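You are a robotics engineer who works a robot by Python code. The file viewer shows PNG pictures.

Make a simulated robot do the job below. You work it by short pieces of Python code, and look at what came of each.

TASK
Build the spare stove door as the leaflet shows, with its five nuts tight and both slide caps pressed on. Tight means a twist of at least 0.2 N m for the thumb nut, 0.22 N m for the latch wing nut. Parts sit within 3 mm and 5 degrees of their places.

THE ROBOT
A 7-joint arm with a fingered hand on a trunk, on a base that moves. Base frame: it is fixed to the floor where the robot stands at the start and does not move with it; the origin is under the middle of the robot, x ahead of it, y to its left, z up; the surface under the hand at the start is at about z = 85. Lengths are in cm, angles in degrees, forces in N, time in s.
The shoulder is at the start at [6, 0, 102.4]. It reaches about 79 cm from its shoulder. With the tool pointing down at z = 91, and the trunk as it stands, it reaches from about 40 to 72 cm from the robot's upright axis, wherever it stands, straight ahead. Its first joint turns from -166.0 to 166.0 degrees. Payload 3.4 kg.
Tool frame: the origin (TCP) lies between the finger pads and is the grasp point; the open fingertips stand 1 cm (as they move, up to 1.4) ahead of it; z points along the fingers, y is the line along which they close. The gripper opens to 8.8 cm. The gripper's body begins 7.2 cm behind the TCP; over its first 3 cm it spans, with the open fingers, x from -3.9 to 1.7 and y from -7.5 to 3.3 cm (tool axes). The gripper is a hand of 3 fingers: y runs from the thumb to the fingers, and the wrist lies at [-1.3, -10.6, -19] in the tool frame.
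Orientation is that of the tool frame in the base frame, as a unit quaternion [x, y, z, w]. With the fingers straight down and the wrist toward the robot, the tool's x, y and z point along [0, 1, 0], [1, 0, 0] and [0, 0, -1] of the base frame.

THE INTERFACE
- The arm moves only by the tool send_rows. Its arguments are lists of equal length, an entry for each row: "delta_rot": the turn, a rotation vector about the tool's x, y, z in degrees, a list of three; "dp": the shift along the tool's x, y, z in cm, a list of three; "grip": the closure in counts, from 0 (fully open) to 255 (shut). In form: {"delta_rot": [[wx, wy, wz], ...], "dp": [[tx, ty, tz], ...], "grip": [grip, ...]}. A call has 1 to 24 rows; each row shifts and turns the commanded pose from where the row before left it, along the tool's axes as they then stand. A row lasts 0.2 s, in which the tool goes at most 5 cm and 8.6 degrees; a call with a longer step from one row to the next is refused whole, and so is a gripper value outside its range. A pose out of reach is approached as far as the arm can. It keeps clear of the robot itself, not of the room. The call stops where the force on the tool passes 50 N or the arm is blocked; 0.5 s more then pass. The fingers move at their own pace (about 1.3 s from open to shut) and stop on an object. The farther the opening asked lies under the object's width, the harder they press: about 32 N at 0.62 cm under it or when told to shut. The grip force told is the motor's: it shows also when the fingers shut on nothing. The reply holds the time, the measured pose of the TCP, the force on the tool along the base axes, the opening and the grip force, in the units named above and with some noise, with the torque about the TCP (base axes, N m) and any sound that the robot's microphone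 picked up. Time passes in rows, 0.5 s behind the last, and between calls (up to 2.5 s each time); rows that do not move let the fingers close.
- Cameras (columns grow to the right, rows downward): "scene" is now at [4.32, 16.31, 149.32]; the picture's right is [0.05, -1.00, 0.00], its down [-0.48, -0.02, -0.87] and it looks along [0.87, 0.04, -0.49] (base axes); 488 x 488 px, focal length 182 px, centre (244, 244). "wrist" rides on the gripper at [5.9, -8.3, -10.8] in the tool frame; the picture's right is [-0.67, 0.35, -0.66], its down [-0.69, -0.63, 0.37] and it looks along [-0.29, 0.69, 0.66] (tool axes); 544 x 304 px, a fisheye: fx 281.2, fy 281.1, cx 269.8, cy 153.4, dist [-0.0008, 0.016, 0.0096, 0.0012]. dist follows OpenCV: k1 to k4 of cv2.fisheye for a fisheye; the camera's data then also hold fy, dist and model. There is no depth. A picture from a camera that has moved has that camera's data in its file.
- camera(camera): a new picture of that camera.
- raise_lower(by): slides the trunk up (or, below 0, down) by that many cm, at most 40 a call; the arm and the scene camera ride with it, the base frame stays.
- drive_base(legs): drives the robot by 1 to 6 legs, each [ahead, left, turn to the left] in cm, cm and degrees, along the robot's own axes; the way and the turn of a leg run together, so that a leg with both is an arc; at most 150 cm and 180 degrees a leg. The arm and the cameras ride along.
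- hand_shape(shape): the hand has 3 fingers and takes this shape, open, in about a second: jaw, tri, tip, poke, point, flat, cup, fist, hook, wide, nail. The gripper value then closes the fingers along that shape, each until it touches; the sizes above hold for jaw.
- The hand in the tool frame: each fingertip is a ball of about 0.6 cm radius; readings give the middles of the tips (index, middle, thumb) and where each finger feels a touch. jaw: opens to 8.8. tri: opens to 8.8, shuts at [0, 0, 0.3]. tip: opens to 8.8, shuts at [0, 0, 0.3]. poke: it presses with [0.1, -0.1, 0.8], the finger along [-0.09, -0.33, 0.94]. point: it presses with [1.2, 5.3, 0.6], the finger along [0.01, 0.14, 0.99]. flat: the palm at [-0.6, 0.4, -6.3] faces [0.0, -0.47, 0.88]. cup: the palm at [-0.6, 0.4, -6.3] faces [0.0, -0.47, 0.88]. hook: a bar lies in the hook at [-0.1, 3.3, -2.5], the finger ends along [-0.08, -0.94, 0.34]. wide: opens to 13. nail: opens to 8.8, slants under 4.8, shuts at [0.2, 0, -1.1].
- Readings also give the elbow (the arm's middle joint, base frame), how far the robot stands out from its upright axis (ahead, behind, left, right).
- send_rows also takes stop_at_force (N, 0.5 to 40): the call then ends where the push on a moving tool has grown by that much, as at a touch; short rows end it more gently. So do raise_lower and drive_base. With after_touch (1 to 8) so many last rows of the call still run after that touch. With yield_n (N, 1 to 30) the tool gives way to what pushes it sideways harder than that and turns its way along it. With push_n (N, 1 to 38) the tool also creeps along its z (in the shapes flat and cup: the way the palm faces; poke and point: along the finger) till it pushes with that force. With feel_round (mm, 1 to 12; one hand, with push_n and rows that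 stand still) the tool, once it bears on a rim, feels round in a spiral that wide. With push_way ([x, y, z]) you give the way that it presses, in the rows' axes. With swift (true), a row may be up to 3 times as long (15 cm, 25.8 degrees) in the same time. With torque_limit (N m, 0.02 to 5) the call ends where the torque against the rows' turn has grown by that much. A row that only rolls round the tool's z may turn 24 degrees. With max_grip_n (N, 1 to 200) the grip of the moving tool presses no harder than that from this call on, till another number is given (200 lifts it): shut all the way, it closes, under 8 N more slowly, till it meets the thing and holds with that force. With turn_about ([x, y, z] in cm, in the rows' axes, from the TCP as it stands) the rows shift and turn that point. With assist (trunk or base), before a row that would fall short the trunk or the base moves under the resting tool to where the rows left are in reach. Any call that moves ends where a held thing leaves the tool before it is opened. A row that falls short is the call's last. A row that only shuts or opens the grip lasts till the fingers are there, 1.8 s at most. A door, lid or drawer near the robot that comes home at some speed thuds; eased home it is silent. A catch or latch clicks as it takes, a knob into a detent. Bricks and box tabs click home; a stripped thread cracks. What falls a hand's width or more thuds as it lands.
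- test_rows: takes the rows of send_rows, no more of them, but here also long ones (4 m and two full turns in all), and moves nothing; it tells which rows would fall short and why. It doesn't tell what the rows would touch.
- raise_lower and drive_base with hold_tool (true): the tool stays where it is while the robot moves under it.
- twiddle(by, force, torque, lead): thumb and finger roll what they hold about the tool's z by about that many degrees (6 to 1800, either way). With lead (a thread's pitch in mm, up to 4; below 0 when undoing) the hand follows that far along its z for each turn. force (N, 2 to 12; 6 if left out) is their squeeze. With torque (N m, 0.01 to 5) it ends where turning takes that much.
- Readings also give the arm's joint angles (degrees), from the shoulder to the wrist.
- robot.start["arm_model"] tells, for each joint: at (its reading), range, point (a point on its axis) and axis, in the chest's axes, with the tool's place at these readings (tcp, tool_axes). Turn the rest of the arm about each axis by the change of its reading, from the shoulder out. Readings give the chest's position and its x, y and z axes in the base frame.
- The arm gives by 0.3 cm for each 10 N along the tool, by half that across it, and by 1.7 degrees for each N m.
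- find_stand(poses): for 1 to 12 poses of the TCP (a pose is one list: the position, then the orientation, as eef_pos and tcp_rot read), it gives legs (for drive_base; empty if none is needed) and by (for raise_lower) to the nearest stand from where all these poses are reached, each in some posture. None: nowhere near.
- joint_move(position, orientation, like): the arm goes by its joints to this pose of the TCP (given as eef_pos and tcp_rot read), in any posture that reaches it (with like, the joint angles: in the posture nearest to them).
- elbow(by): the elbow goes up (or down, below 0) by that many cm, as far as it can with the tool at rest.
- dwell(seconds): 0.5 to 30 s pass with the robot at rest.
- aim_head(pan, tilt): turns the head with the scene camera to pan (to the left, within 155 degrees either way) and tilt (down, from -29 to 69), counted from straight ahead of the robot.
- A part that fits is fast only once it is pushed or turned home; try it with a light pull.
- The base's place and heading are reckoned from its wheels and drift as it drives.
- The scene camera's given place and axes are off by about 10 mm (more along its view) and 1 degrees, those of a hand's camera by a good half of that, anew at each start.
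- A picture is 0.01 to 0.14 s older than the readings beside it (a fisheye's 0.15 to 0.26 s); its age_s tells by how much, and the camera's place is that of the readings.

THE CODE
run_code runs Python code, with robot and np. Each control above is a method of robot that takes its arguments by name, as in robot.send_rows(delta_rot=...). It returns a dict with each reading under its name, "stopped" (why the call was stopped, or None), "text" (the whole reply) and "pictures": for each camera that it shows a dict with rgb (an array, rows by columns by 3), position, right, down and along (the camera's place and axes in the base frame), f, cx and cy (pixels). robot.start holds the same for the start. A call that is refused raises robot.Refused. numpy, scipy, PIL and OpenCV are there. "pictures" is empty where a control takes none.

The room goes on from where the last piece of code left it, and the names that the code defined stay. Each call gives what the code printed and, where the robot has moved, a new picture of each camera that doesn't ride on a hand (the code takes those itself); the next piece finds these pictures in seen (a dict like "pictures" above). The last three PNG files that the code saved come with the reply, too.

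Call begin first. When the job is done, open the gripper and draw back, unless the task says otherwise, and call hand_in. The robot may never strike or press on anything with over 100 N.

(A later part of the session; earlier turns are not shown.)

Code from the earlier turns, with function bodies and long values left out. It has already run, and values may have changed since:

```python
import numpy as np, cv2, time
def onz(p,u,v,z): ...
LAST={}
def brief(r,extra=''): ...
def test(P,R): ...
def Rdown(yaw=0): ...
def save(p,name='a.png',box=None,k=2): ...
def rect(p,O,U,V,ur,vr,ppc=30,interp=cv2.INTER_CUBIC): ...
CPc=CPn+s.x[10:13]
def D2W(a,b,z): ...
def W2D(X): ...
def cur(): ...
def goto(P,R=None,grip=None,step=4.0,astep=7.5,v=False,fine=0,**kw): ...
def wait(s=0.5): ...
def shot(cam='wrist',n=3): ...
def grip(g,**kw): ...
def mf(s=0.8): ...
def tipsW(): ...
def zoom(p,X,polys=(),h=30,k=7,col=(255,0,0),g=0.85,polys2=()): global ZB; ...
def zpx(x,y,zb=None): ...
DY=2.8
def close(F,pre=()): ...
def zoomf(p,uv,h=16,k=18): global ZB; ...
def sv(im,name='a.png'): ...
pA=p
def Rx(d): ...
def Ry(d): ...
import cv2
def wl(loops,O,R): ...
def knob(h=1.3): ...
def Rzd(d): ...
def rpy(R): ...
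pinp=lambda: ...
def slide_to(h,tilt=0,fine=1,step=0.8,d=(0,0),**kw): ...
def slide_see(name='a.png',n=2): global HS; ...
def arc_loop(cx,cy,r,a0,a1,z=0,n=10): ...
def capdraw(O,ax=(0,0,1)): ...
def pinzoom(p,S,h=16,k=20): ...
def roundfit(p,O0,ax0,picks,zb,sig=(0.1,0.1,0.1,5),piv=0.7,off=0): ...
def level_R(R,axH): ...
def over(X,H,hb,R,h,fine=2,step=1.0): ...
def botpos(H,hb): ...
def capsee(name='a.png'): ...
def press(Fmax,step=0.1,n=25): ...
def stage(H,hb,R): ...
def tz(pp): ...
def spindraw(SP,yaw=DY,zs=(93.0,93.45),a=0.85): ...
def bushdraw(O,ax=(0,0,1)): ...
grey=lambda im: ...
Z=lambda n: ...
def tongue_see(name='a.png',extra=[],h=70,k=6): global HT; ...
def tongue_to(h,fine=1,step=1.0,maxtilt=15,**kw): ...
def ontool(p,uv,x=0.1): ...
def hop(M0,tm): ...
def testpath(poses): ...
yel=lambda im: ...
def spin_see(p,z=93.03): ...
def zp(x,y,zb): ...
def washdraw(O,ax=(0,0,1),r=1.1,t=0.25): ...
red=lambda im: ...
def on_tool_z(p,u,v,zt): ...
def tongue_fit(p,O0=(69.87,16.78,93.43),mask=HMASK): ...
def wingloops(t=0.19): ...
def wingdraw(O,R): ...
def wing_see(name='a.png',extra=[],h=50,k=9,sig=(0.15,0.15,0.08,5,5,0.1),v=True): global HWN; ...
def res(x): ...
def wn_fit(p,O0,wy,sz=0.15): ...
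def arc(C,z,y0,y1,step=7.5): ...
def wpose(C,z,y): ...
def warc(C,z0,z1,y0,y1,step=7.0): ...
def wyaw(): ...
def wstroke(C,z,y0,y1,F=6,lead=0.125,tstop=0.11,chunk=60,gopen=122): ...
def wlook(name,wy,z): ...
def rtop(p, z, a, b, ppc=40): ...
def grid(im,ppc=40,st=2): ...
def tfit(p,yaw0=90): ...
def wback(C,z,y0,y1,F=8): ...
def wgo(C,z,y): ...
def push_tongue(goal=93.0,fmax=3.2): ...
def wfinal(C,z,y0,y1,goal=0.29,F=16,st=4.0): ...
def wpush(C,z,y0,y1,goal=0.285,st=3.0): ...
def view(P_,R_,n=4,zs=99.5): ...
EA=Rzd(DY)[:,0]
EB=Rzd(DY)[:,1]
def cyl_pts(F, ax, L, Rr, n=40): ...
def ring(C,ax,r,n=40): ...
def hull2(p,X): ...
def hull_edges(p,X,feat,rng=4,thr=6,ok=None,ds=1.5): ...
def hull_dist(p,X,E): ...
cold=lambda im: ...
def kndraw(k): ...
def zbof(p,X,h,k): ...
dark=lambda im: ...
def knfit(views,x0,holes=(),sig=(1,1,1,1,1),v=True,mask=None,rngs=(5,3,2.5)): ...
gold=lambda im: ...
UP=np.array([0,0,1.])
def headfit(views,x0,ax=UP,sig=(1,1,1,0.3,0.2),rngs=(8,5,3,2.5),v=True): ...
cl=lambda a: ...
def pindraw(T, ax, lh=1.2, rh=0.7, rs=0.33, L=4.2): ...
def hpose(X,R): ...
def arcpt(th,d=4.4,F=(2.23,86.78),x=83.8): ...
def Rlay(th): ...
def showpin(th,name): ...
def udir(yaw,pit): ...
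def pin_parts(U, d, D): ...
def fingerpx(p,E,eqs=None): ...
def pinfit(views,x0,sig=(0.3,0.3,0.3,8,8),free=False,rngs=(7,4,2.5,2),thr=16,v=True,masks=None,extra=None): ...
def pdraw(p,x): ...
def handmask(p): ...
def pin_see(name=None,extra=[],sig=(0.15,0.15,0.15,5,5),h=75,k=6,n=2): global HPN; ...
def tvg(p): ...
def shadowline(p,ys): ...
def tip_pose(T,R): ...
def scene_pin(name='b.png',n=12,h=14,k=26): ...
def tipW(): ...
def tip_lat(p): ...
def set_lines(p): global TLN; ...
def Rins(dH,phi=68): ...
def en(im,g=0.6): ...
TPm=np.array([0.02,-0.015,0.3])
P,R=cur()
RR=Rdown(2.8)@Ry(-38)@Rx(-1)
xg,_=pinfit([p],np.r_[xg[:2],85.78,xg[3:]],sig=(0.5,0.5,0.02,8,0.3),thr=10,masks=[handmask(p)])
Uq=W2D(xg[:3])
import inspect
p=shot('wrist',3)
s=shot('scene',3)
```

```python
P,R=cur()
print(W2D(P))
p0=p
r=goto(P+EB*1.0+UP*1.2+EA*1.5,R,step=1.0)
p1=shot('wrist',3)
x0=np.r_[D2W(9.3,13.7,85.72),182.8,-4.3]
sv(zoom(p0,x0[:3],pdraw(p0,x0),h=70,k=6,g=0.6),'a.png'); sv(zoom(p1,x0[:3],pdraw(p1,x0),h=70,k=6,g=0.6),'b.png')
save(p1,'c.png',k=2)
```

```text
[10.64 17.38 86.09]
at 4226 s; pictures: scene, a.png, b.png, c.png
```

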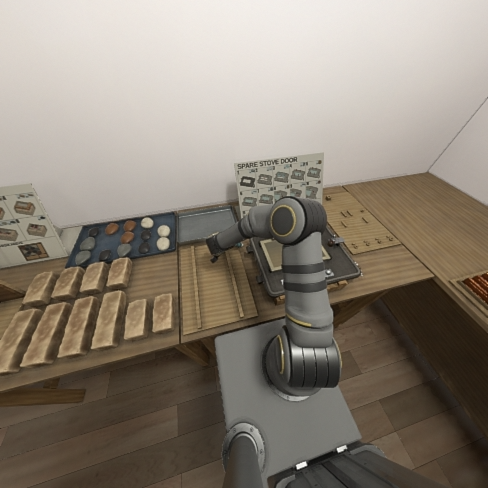

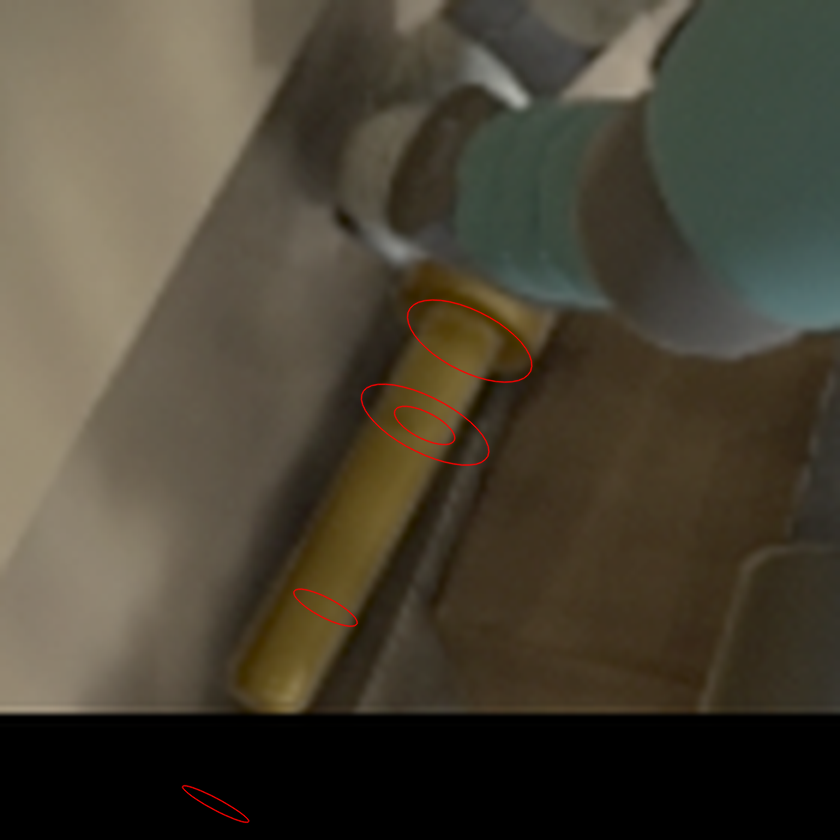

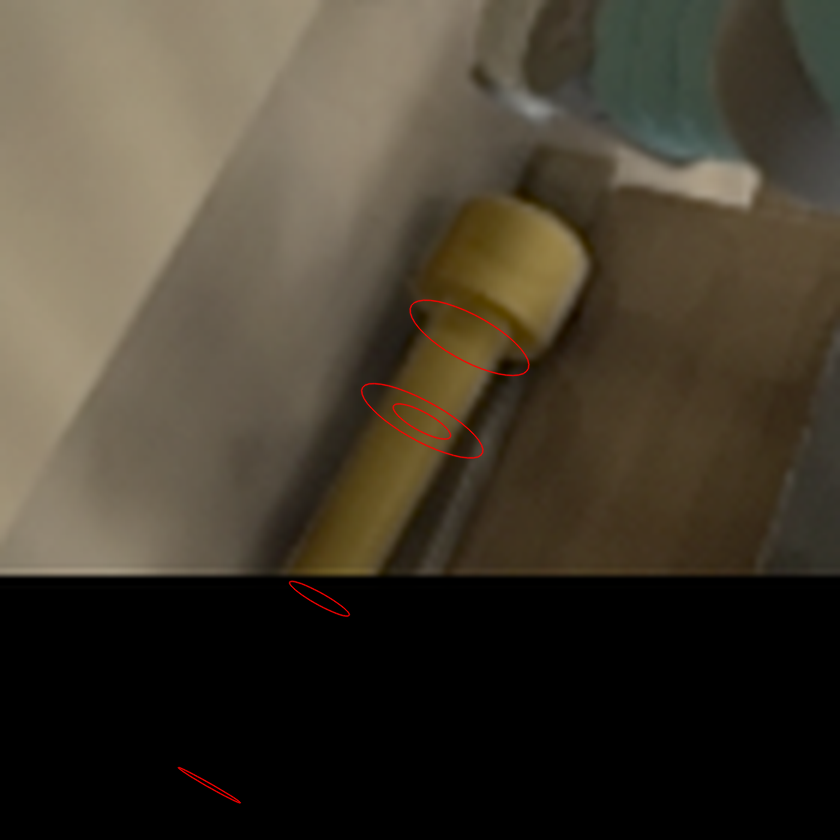

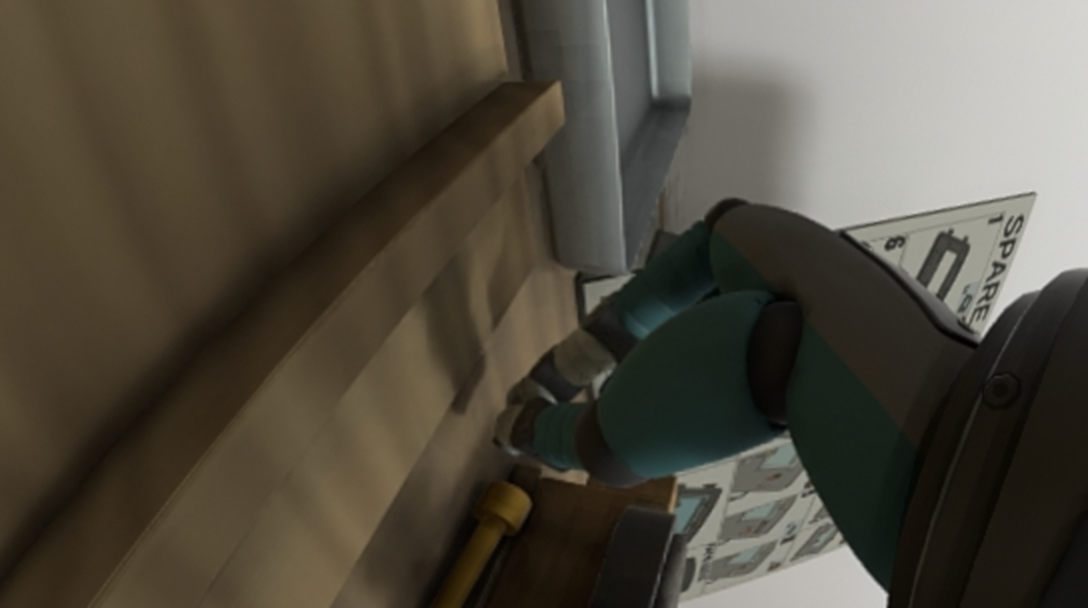

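```python
x0=np.r_[D2W(10.6,13.7,85.68),182.8,-4.3]
def onflat(U,d): return np.array([(U[2]-85.70)/0.08,(np.degrees(np.arcsin(d[2]))+4.3)/0.5])
x,_=pinfit([p0,p1],x0,sig=(0.6,0.6,0.3,8,1),thr=10,masks=[handmask(p0),handmask(p1)],extra=onflat)
U=x[:3];d=udir(x[3],x[4]);print('U',W2D(U),'head',W2D(U-0.56*d),'tip',W2D(U+d*4.55))
sv(zoom(p0,x[:3],pdraw(p0,x),h=70,k=6,g=0.6),'a.png'); sv(zoom(p1,x[:3],pdraw(p1,x),h=70,k=6,g=0.6),'b.png')
XA=x.copy()
```

```text
pin [ 79.32  49.2   85.76 183.25  -4.3 ]  [-0.4  0.5  1.3 -0.5] [(19, 121), (60, 77)]
U [10.49 13.94 85.76] head [11.04 13.94 85.8 ] tip [ 5.95 13.9  85.42]
at 4226 s; pictures: a.png, b.png
```

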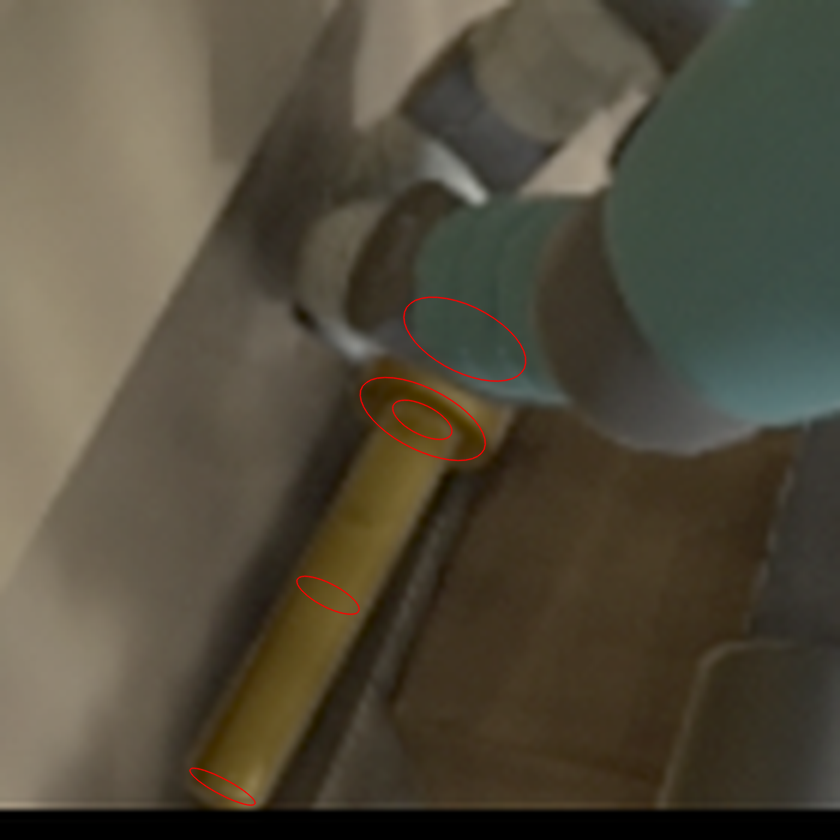

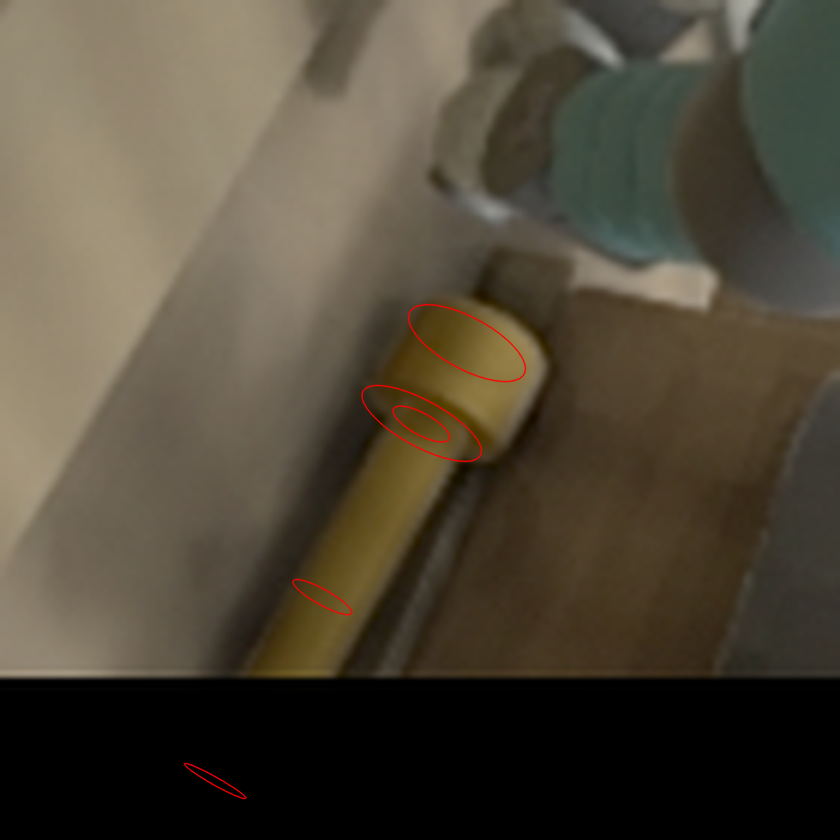

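```python
import time; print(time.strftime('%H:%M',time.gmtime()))
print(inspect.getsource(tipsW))
RA=Rdown(2.8)@Ry(-42)@Rx(-1)
r=goto(cur()[0]+UP*0.5+EB*0.3+EA*0.8,RA,step=1.0)
r=grip(55); r=wait(0.4); print(LAST['fingertips'],LAST['finger_gap'],LAST['ft_force'])
TH=np.array(LAST['fingertips'][2])
def thumb_pose(X,R): return (np.array(X,float)-R@TH,R)
print('thumb now',W2D(cur()[0]+cur()[1]@TH))
r=goto(*thumb_pose(D2W(9.2,15.7,87.4),RA),step=0.6,stop_at_force=2); brief(r)
p=shot('wrist',3)
x,_=pinfit([p],XA,sig=(0.3,0.3,0.2,3,1),thr=10,masks=[handmask(p)],extra=onflat)
U=x[:3];d=udir(x[3],x[4]);print('U',W2D(U),'head',W2D(U-0.56*d),'tip',W2D(U+d*4.55))
def ball(X,p,r=0.6):
    v=X-p['position'];v/=np.linalg.norm(v);e1=np.cross(v,[0,0,1.]);e1/=np.linalg.norm(e1);e2=np.cross(v,e1)
    t=np.linspace(0,2*np.pi,40);return X+r*(np.outer(np.cos(t),e1)+np.outer(np.sin(t),e2))
sv(zoom(p,x[:3],pdraw(p,x),h=80,k=5,g=0.6,polys2=[ball(cur()[0]+cur()[1]@TH,p)]),'a.png'); save(en(p) if False else p,'b.png',k=2)
```

```text
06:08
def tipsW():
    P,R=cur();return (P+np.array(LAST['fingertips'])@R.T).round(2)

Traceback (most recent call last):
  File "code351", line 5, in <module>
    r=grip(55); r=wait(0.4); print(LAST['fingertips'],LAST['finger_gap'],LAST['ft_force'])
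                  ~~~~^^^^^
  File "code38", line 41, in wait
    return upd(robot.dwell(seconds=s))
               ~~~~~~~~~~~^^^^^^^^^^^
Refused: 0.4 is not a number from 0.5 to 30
at 4233 s; pictures: scene
```

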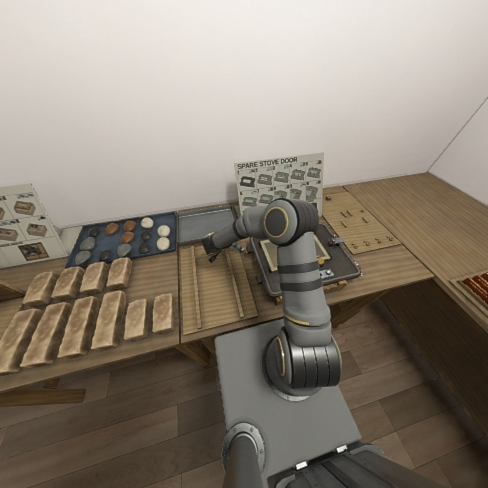

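```python
r=wait(0.5); print(LAST['fingertips'],LAST['finger_gap'],LAST['ft_force'])
TH=np.array(LAST['fingertips'][2])
def thumb_pose(X,R): return (np.array(X,float)-R@TH,R)
print('thumb now',W2D(cur()[0]+cur()[1]@TH))
r=goto(*thumb_pose(D2W(9.2,15.7,87.4),RA),step=0.6,stop_at_force=2); brief(r)
p=shot('wrist',3)
def ball(X,p,r=0.6):
    v=X-p['position'];v/=np.linalg.norm(v);e1=np.cross(v,[0,0,1.]);e1/=np.linalg.norm(e1);e2=np.cross(v,e1)
    t=np.linspace(0,2*np.pi,40);return X+r*(np.outer(np.cos(t),e1)+np.outer(np.sin(t),e2))
save(p,'b.png',k=2)
x,_=pinfit([p],XA,sig=(0.3,0.3,0.2,3,1),thr=10,masks=[handmask(p)],extra=onflat)
U=x[:3];d=udir(x[3],x[4]);print('U',W2D(U),'head',W2D(U-0.56*d),'tip',W2D(U+d*4.55))
sv(zoom(p,x[:3],pdraw(p,x),h=80,k=5,g=0.6,polys2=[ball(cur()[0]+cur()[1]@TH,p)]),'a.png')
```

```text
[[0.03, 3.66, 0.43], [-0.67, -0.33, -4.04], [0.05, -4.15, 0.27]] 7.57 [0.0, 0.4, -0.2]
thumb now [ 8.78 18.54 87.55]
 eef_pos=[82.01, 51.26, 87.75] tcp_rot=[0.642, 0.677, -0.243, 0.265] ft_force=[-0.3, 0.7, -1.4] torque=[0.03, -0.01, 0.03] finger_gap=7.57 finger_force=0.0   joints allow a turn about the tool's z of: [120.0, -140.0] | stops so far: 1
pin [ 79.23  49.16  85.75 183.46  -4.32]   [(60, 83)]
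U [10.39 13.89 85.75] head [10.95 13.9  85.79] tip [ 5.86 13.84 85.41]
at 4237 s; pictures: scene, b.png, a.png
```

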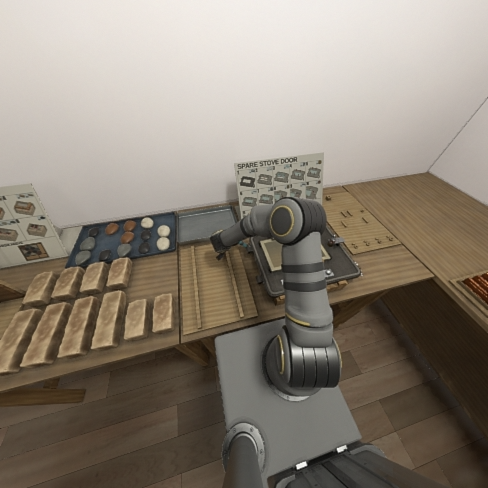

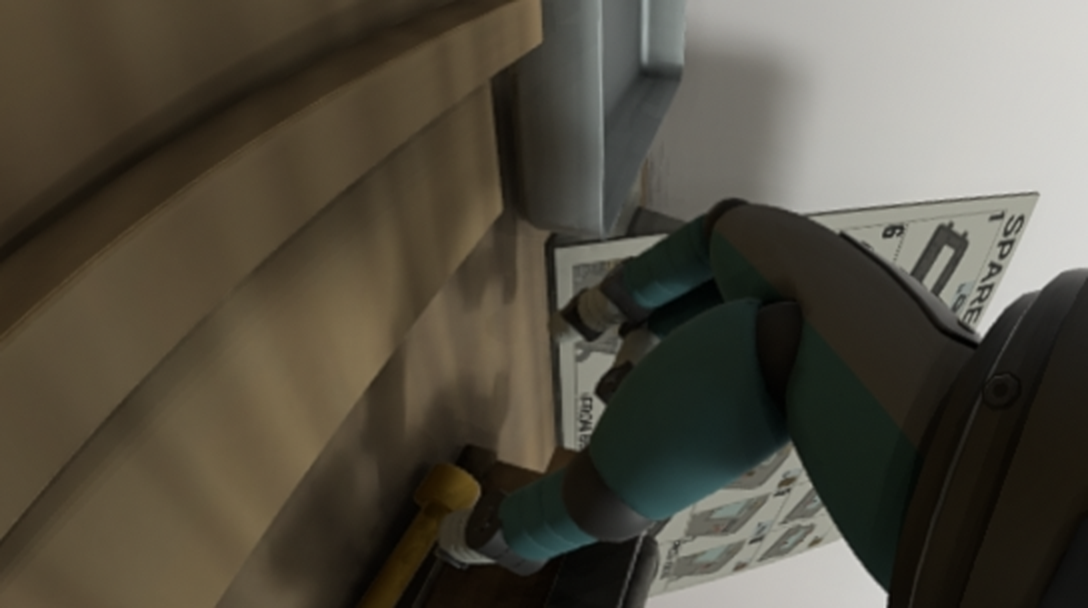

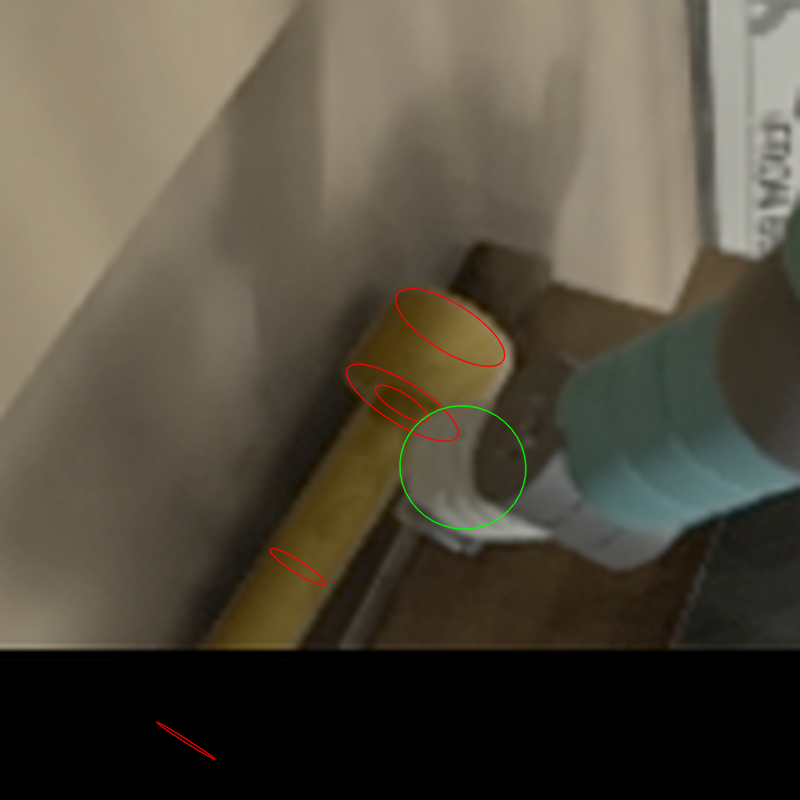

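```python
r=wait(0.6); F0=np.array(LAST['mean force']); print(F0)
r=goto(*thumb_pose(D2W(9.3,14.68,86.42),RA),step=0.15,stop_at_force=1.2); brief(r)
r=wait(0.6); print(np.array(LAST['mean force'])-F0,LAST.get('touch'))
print('thumb',W2D(cur()[0]+cur()[1]@TH))
p=shot('wrist',3)
x,_=pinfit([p],XA,sig=(0.3,0.3,0.2,3,1),thr=10,masks=[handmask(p)],extra=onflat)
U=x[:3];d=udir(x[3],x[4]);print('U',W2D(U),'head',W2D(U-0.56*d),'tip',W2D(U+d*4.55))
sv(zoom(p,x[:3],pdraw(p,x),h=80,k=5,g=0.6,polys2=[ball(cur()[0]+cur()[1]@TH,p)]),'a.png')
```

```text
[ 0.31 -0.01  0.34]
 eef_pos=[82.2, 50.39, 86.81] tcp_rot=[0.642, 0.677, -0.243, 0.265] ft_force=[0.1, -0.4, 1.8] torque=[0.02, 0.01, 0.0] finger_gap=7.57 finger_force=0.0   joints allow a turn about the tool's z of: [120.0, -140.0] | stops so far: 1
[-0.17 -0.14  0.07] None
thumb [ 9.29 14.7  86.45]
pin [ 79.22  49.21  85.77 183.43  -4.24]   [(64, 68)]
U [10.38 13.94 85.77] head [10.94 13.95 85.81] tip [ 5.84 13.89 85.43]
at 4243 s; pictures: scene, a.png
```

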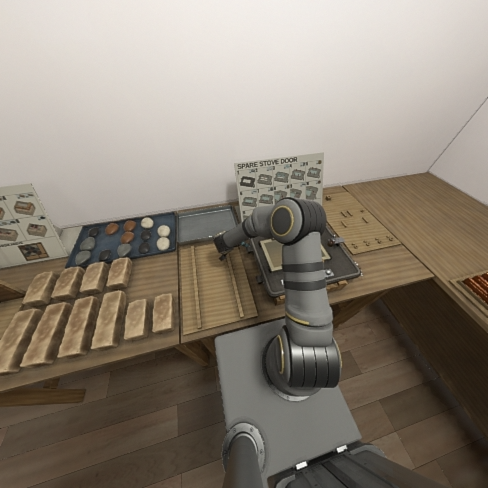

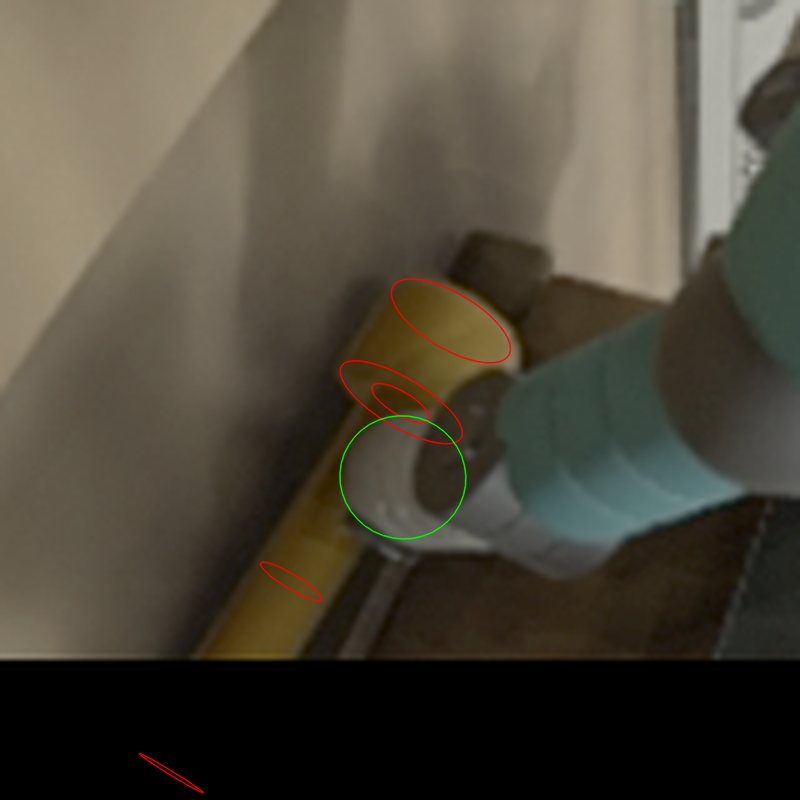

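```python
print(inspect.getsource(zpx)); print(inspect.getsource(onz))
print('plate end',W2D(onz(p,zpx(480,232),85.0)),W2D(onz(p,zpx(552,256),86.0)))
def seeA(x0,name='a.png',sig=(0.4,0.4,0.2,6,1),balls=(2,),h=80,k=5,rngs=(7,4,2.5,2)):
    global XA,pA
    pA=p=shot('wrist',3)
    x,_=pinfit([p],x0,sig=sig,thr=10,masks=[handmask(p)],extra=onflat,rngs=rngs)
    U=x[:3];d=udir(x[3],x[4]);print('U',W2D(U),'head',W2D(U-0.56*d),'tip',W2D(U+d*4.55)); XA=x.copy()
    T=tipsW()
    sv(zoom(p,x[:3],pdraw(p,x),h=h,k=k,g=0.6,polys2=[ball(T[i],p) for i in balls]),name); return p
r=goto(*thumb_pose(D2W(11.3,14.64,86.42),RA),step=0.15,stop_at_force=2.5); brief(r)
x0=XA.copy();x0[:3]+=EA*1.5
p=seeA(x0); print('thumb',W2D(tipsW()[2]),LAST.get('touch'))
```

```text
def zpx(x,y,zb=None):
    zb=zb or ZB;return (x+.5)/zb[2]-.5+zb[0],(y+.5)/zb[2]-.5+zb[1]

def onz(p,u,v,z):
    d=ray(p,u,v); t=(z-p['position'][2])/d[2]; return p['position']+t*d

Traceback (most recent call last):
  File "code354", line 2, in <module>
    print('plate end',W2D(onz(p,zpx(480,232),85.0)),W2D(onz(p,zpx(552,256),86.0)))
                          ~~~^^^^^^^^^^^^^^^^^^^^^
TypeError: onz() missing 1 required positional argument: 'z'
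at 4243 s; pictures: none, as the robot has not moved
```

```python
print('plate end',W2D(onz(p,*zpx(480,232),85.0)),W2D(onz(p,*zpx(552,256),86.0)))
def seeA(x0,name='a.png',sig=(0.4,0.4,0.2,6,1),balls=(2,),h=80,k=5,rngs=(7,4,2.5,2)):
    global XA,pA
    pA=p=shot('wrist',3)
    x,_=pinfit([p],x0,sig=sig,thr=10,masks=[handmask(p)],extra=onflat,rngs=rngs)
    U=x[:3];d=udir(x[3],x[4]);print('U',W2D(U),'head',W2D(U-0.56*d),'tip',W2D(U+d*4.55)); XA=x.copy()
    T=tipsW()
    sv(zoom(p,x[:3],pdraw(p,x),h=h,k=k,g=0.6,polys2=[ball(T[i],p) for i in balls]),name); return p
r=goto(*thumb_pose(D2W(11.1,14.64,86.42),RA),step=0.15,stop_at_force=2.5); brief(r)
x0=XA.copy();x0[:3]+=EA*1.3
p=seeA(x0); print('thumb',W2D(tipsW()[2]),LAST.get('touch'))
```

```text
plate end [13.8  12.29 85.  ] [13.78 12.23 86.  ]
 eef_pos=[84.17, 50.34, 86.61] tcp_rot=[0.642, 0.677, -0.243, 0.265] ft_force=[0.5, -0.7, -0.2] torque=[0.0, 0.0, 0.01] finger_gap=7.58 finger_force=0.1   joints allow a turn about the tool's z of: [110.0, -120.0] | stops so far: 1
pin [ 79.75  50.51  86.47 174.23  -4.35]   [(72, 48)]
U [10.97 15.22 86.47] head [11.53 15.14 86.51] tip [ 6.49 15.9  86.12]
thumb [11.13 14.62 86.32] None
at 4248 s; pictures: scene, a.png
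```

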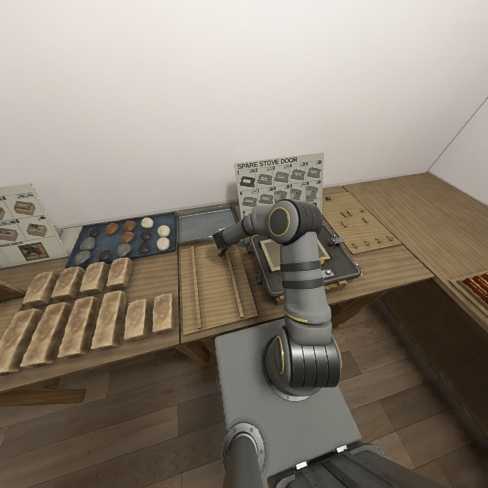

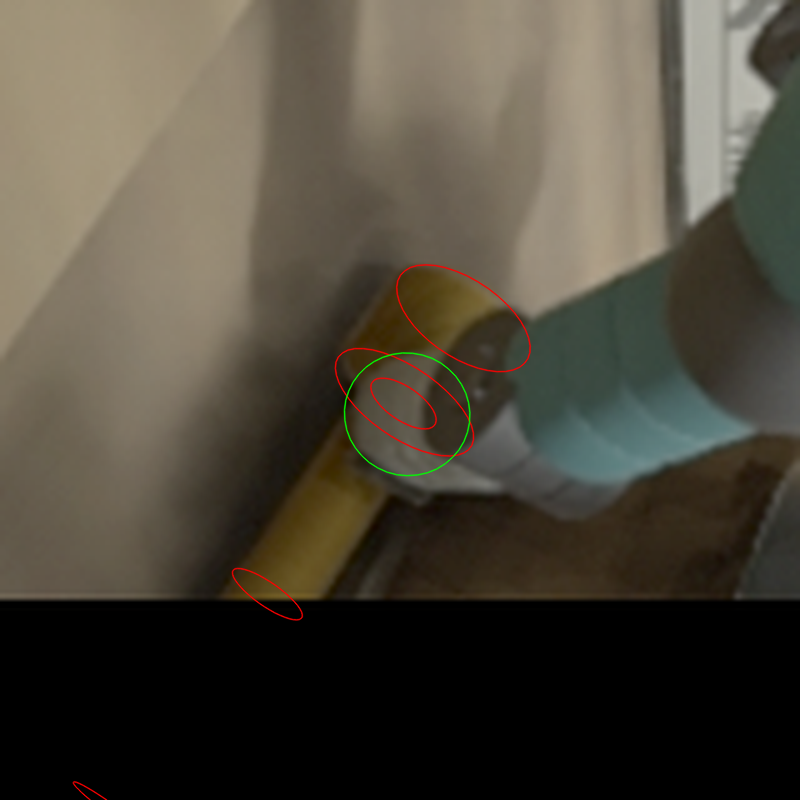

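```python
def onflat(U,d): return np.array([(U[2]-85.74)/0.01]*3+[(np.degrees(np.arcsin(d[2]))+4.3)/0.2])
x0=np.r_[D2W(11.7,13.9,85.74),183,-4.3]
p=seeA(x0,sig=(0.3,0.3,0.1,4,1),rngs=(5,3,2.5,2)); sv(en(p['rgb']) if False else p['rgb'],'b.png'); save(p,'b.png',k=2)
```

```text
pin [ 80.71  48.85  85.74 176.94  -4.24]   [(50, 64)]
U [11.86 13.52 85.74] head [12.41 13.46 85.78] tip [ 7.34 13.98 85.41]
at 4250 s; pictures: a.png, b.png
```

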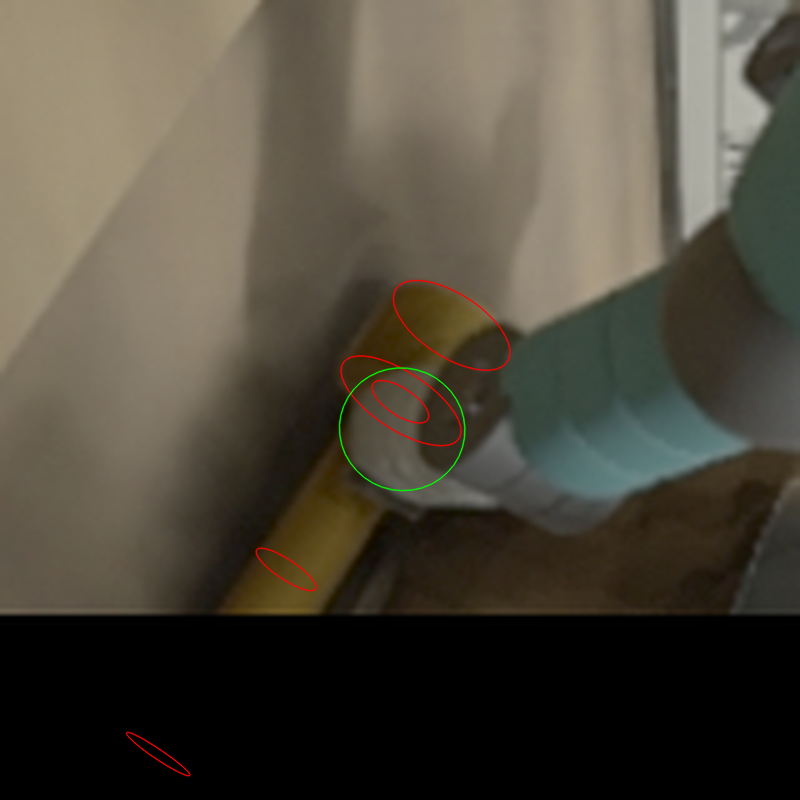

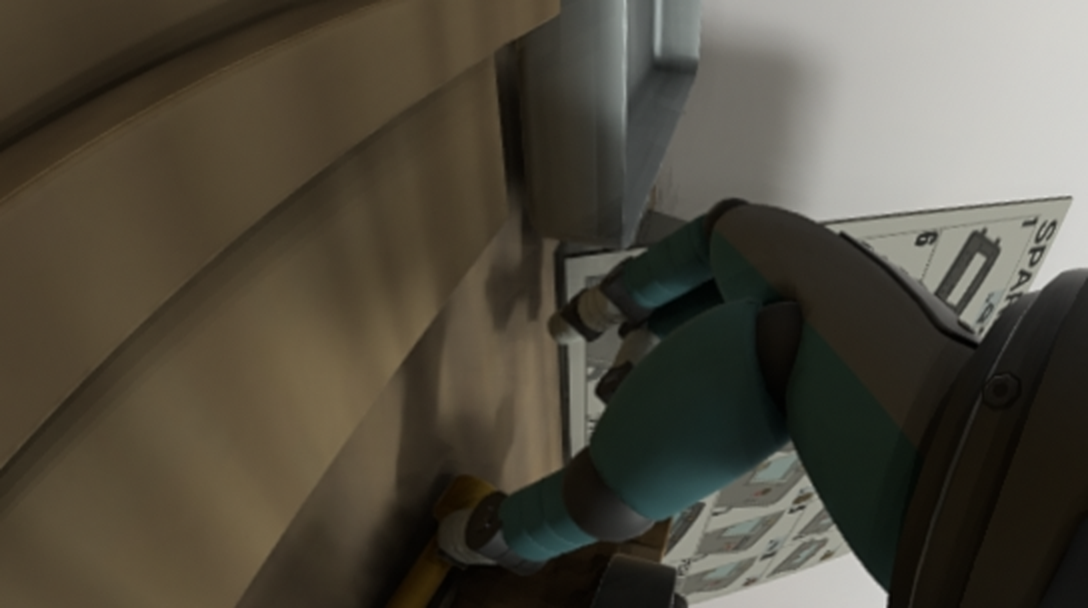

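```python
r=goto(*thumb_pose(D2W(10.9,16.2,87.9),RA),step=0.5,stop_at_force=2.5)
r=goto(*thumb_pose(D2W(8.8,18.2,88.0),RA),step=1.0,stop_at_force=2.5); r=wait(0.5)
v1=shot('wrist',4)
R2=Rdown(-12)@Ry(-25)
r=goto(*thumb_pose(D2W(10.5,20.0,92.0),RA),step=1.5)
print(test(*thumb_pose(D2W(13.0,18.0,92.5),R2)))
r=goto(*thumb_pose(D2W(13.0,18.0,92.5),R2),step=1.5,astep=4); r=wait(0.5)
v2=shot('wrist',4)
sv(zoom(v1,D2W(12.5,13.5,86),h=80,k=5,g=0.55),'a.png');ZB1=ZB; sv(zoom(v2,D2W(12.5,13.5,86),h=80,k=5,g=0.55),'b.png');ZB2=ZB; save(v2,'c.png',k=2)
```

```text
every row is in reach
fingertips at the last pose, as now bent (base frame): [[89.4, 51.6, 92.4], [85.7, 53.7, 96.8], [81.7, 53.3, 92.6]]
at 4260 s; pictures: scene, a.png, b.png, c.png
```

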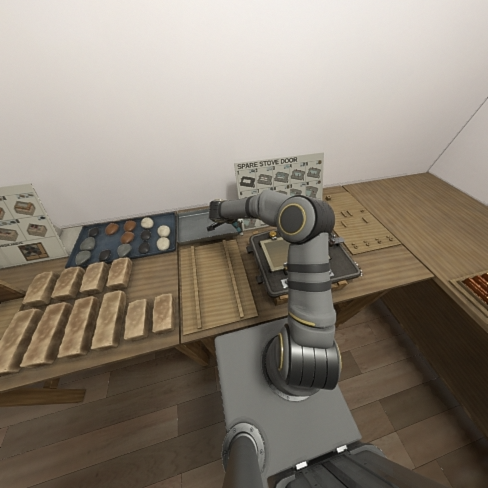

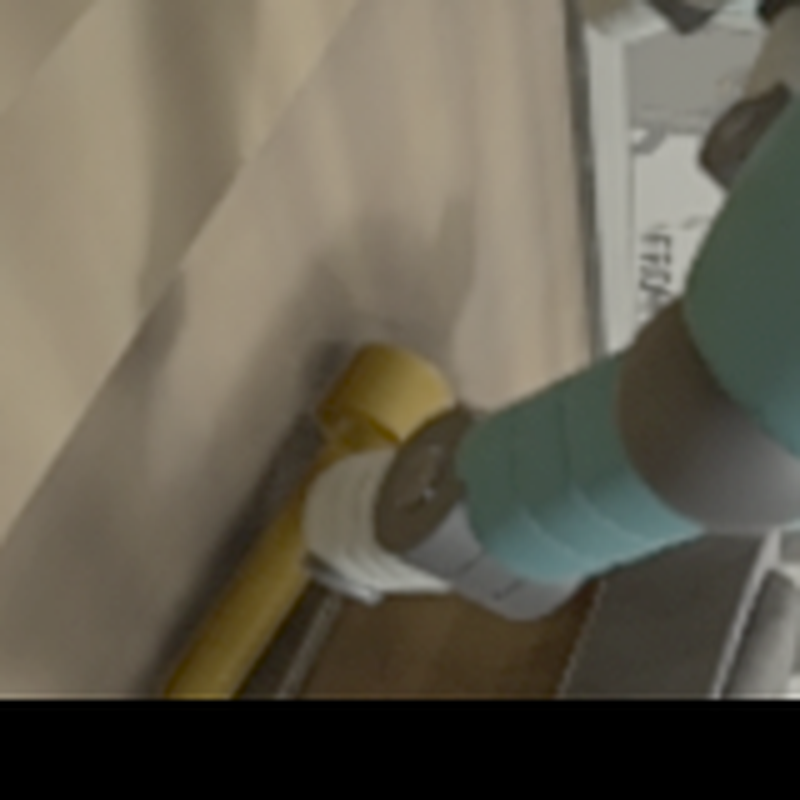

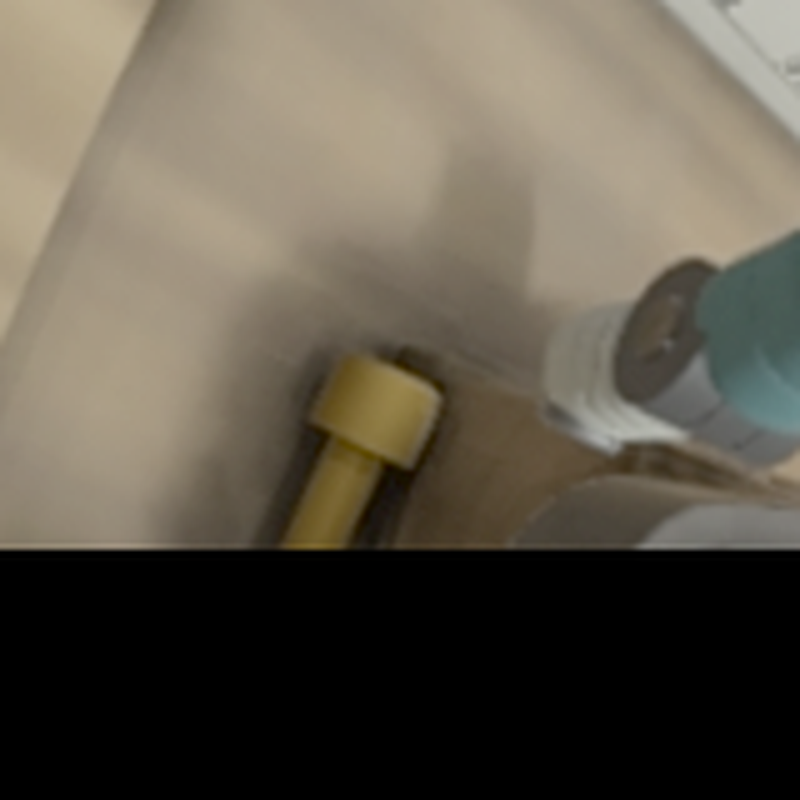

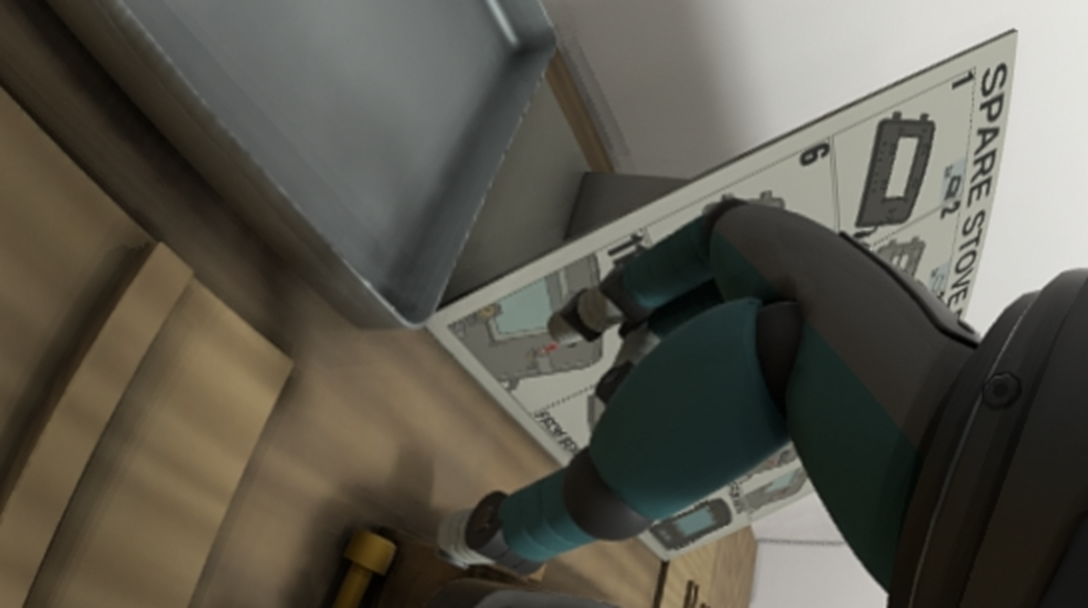

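```python
def onflat(U,d): return np.array([(U[2]-85.74)/0.03]*2+[(np.degrees(np.arcsin(d[2]))+4.3)/0.2])
x,_=pinfit([v1,v2],XA,sig=(0.4,0.4,0.2,5,1),thr=10,masks=[handmask(v1),handmask(v2)],extra=onflat)
U=x[:3];d=udir(x[3],x[4]);print('U',W2D(U),'head',W2D(U-0.56*d),'tip',W2D(U+d*4.55)); XA=x.copy()
print('plate end',W2D(onz(v2,*zpx(402,346,ZB2),85.0)),W2D(onz(v2,*zpx(443,375,ZB2),86.0)), W2D(onz(v2,*zpx(392,545,ZB2),86.0)),W2D(onz(v2,*zpx(365,545,ZB2),86.0)))
R3=Rdown(-30)@Ry(-5)@Rx(-25)
P3=D2W(11.5,18.5,95.5)
print(test(P3,R3))
r=goto(cur()[0]+UP*2.5,step=1.5)
r=goto(P3,R3,step=1.5,astep=5); r=wait(0.5); v3=shot('wrist',4)
sv(zoom(v3,D2W(12.5,13.5,86),pdraw(v3,x),h=80,k=5,g=0.55),'a.png');ZB3=ZB; save(en(v3['rgb'],0.7),'b.png',k=2)
```

```text
pin [ 80.55  49.08  85.75 180.12  -4.23]  [ 0.7  0.1 -0.5 -0. ] [(55, 79), (44, 5)]
U [11.71 13.75 85.75] head [12.27 13.72 85.79] tip [ 7.18 13.96 85.41]
plate end [13.43 12.83 85.  ] [13.16 12.84 86.  ] [10.44 12.68 86.  ] [10.31 13.24 86.  ]
every row is in reach
fingertips at the last pose, as now bent (base frame): [[83.4, 52.0, 96.5], [78.3, 54.3, 99.0], [77.0, 55.4, 93.4]]
at 4265 s; pictures: scene, a.png, b.png
```

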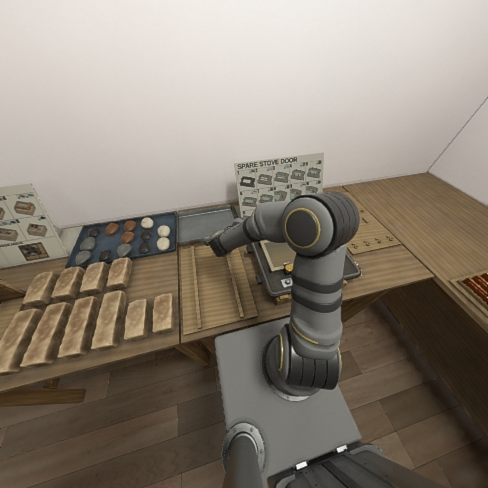

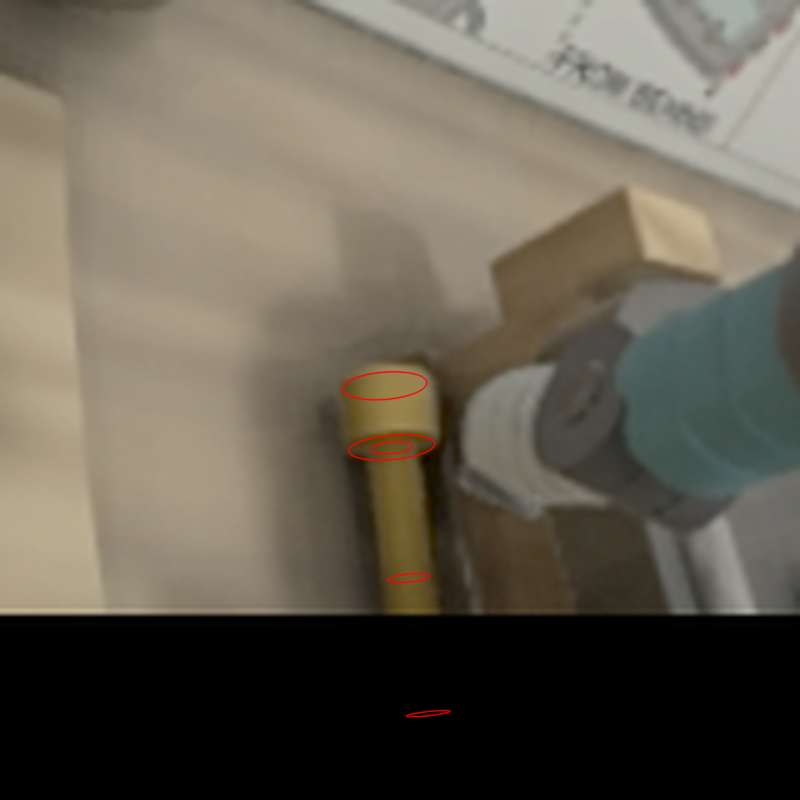

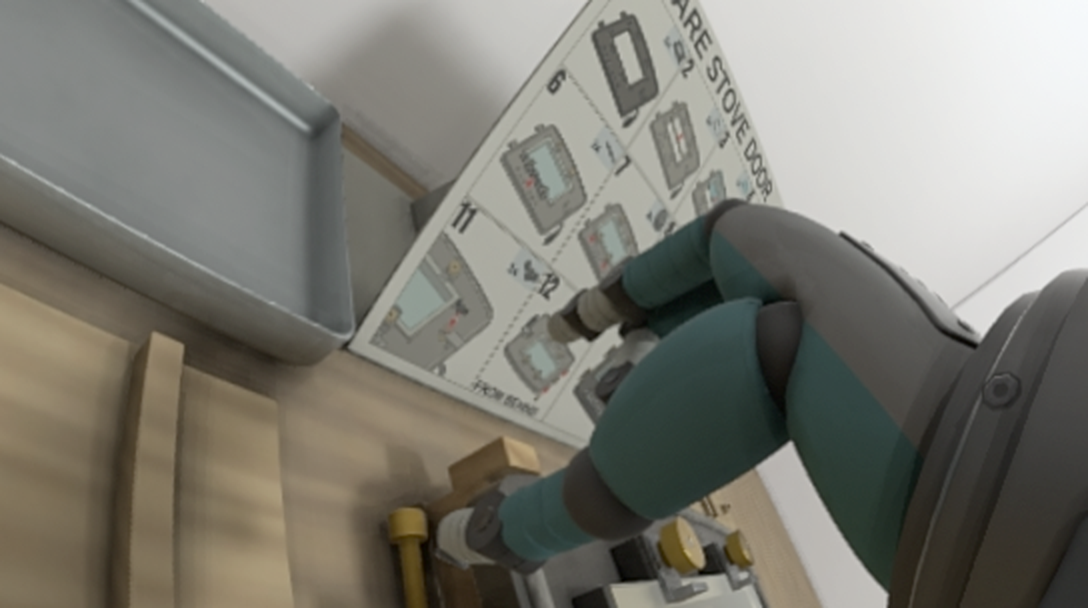

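```python
def Rlean(yaw,la,lb):
    # pinch axis (thumb->index) has heading yaw in the door frame and dips by la; hand leans toward its left by lb
    return Rdown(DY+yaw)@Rx(-la if False else 0)@np.eye(3) if False else _Rl(yaw,la,lb)
def _Rl(yaw,la,lb):
    h=udir(DY+yaw,0); l=udir(DY+yaw+90,0); y=h*np.cos(np.radians(la))-UP*np.sin(np.radians(la))
    z0=np.cross(l,y); z0*=-np.sign(z0[2]); z=z0*np.cos(np.radians(lb))-l*np.sin(np.radians(lb)); return np.c_[np.cross(y,z),y,z]
RS=_Rl(3,19,42); print(RS.round(2))
r=grip(190); r=wait(0.5); T=np.array(LAST['fingertips']); print(T,LAST['finger_gap'])
MID=(T[0]+T[2])/2
def mid_pose(X,R): return (np.array(X,float)-R@MID,R)
Pt,_=mid_pose(D2W(12.3,13.85,86.28),RS)
print('tips',[W2D(Pt+RS@t) for t in T],'cam',W2D(Pt+RS@CPc),'wrist',W2D(Pt+RS@[-1.3,-10.6,-19]))
Pa=Pt-RS[:,2]*3.0
print(testpath([(D2W(13.5,18,93),RS),(Pa,RS),(Pt,RS)]))
```

```text
[[-0.29  0.94 -0.17]
 [ 0.72  0.1  -0.69]
 [-0.63 -0.33 -0.7 ]]
[[-0.02  1.75  0.33]
 [-0.7  -0.32 -4.01]
 [-0.06 -1.73  0.31]] 2.33
tips [array([13.94, 13.94, 85.69]), array([13.05, 16.3 , 89.85]), array([10.66, 13.76, 86.87])] cam [ 4.87 25.71 93.45] wrist [  6.6   25.56 104.11]
every row is in reach
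fingertips at the last pose, as now bent (base frame): [[82.6, 49.4, 85.7], [81.7, 51.6, 89.9], [79.4, 49.0, 86.9]]
at 4270 s; pictures: scene
```

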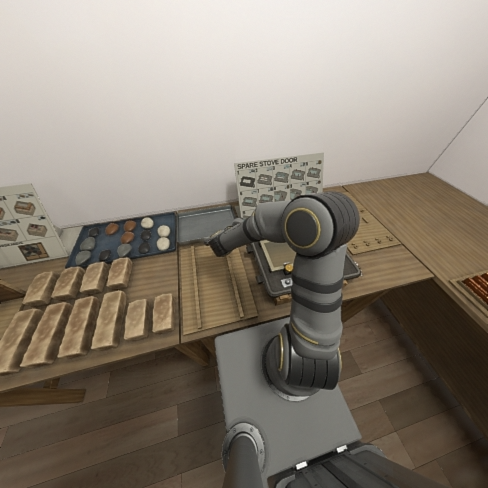

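```python
r=grip(205); r=wait(0.5); T=np.array(LAST['fingertips']); print(T,LAST['finger_gap']); MID=(T[0]+T[2])/2
p=shot('wrist',3); P,R=cur()
def toolgrid(p,x=0,ys=np.arange(-7,7.1,1),zs=np.arange(-9,2.1,1)):
    P,R=p['P'],p['R'];L=[]
    for y in ys: L.append(P+np.array([[x,y,z] for z in np.linspace(zs[0],zs[-1],20)])@R.T)
    for z in zs: L.append(P+np.array([[x,y,z] for y in np.linspace(ys[0],ys[-1],20)])@R.T)
    return L
# picture rectified on the tool's y-z plane
def yz(p,x=0,y=(-7,7),z=(-10,2),ppc=60):
    P,R=p['P'],p['R']; O=P+R@[x,y[0],z[0]]
    im=en(np.asarray(rect(p,O,R[:,1],R[:,2],(0,y[1]-y[0]),(0,z[1]-z[0]),ppc,cv2.INTER_CUBIC)),0.6).copy()
    for k in range(y[0],y[1]+1): cv2.line(im,((k-y[0])*ppc,0),((k-y[0])*ppc,im.shape[0]),(255,255,0) if k==0 else (200,60,60),1); cv2.putText(im,str(k),((k-y[0])*ppc+2,12),0,0.4,(255,255,255))
    for k in range(z[0],z[1]+1): cv2.line(im,(0,(k-z[0])*ppc),(im.shape[1],(k-z[0])*ppc),(255,255,0) if k==0 else (200,60,60),1); cv2.putText(im,str(k),(2,(k-z[0])*ppc+12),0,0.4,(255,255,255))
    return im
sv(yz(p),'a.png')
```

```text
[[ 0.02  1.43  0.28]
 [-0.7  -0.32 -4.01]
 [ 0.11 -1.46  0.36]] 1.79
at 4271 s; pictures: scene, a.png
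```

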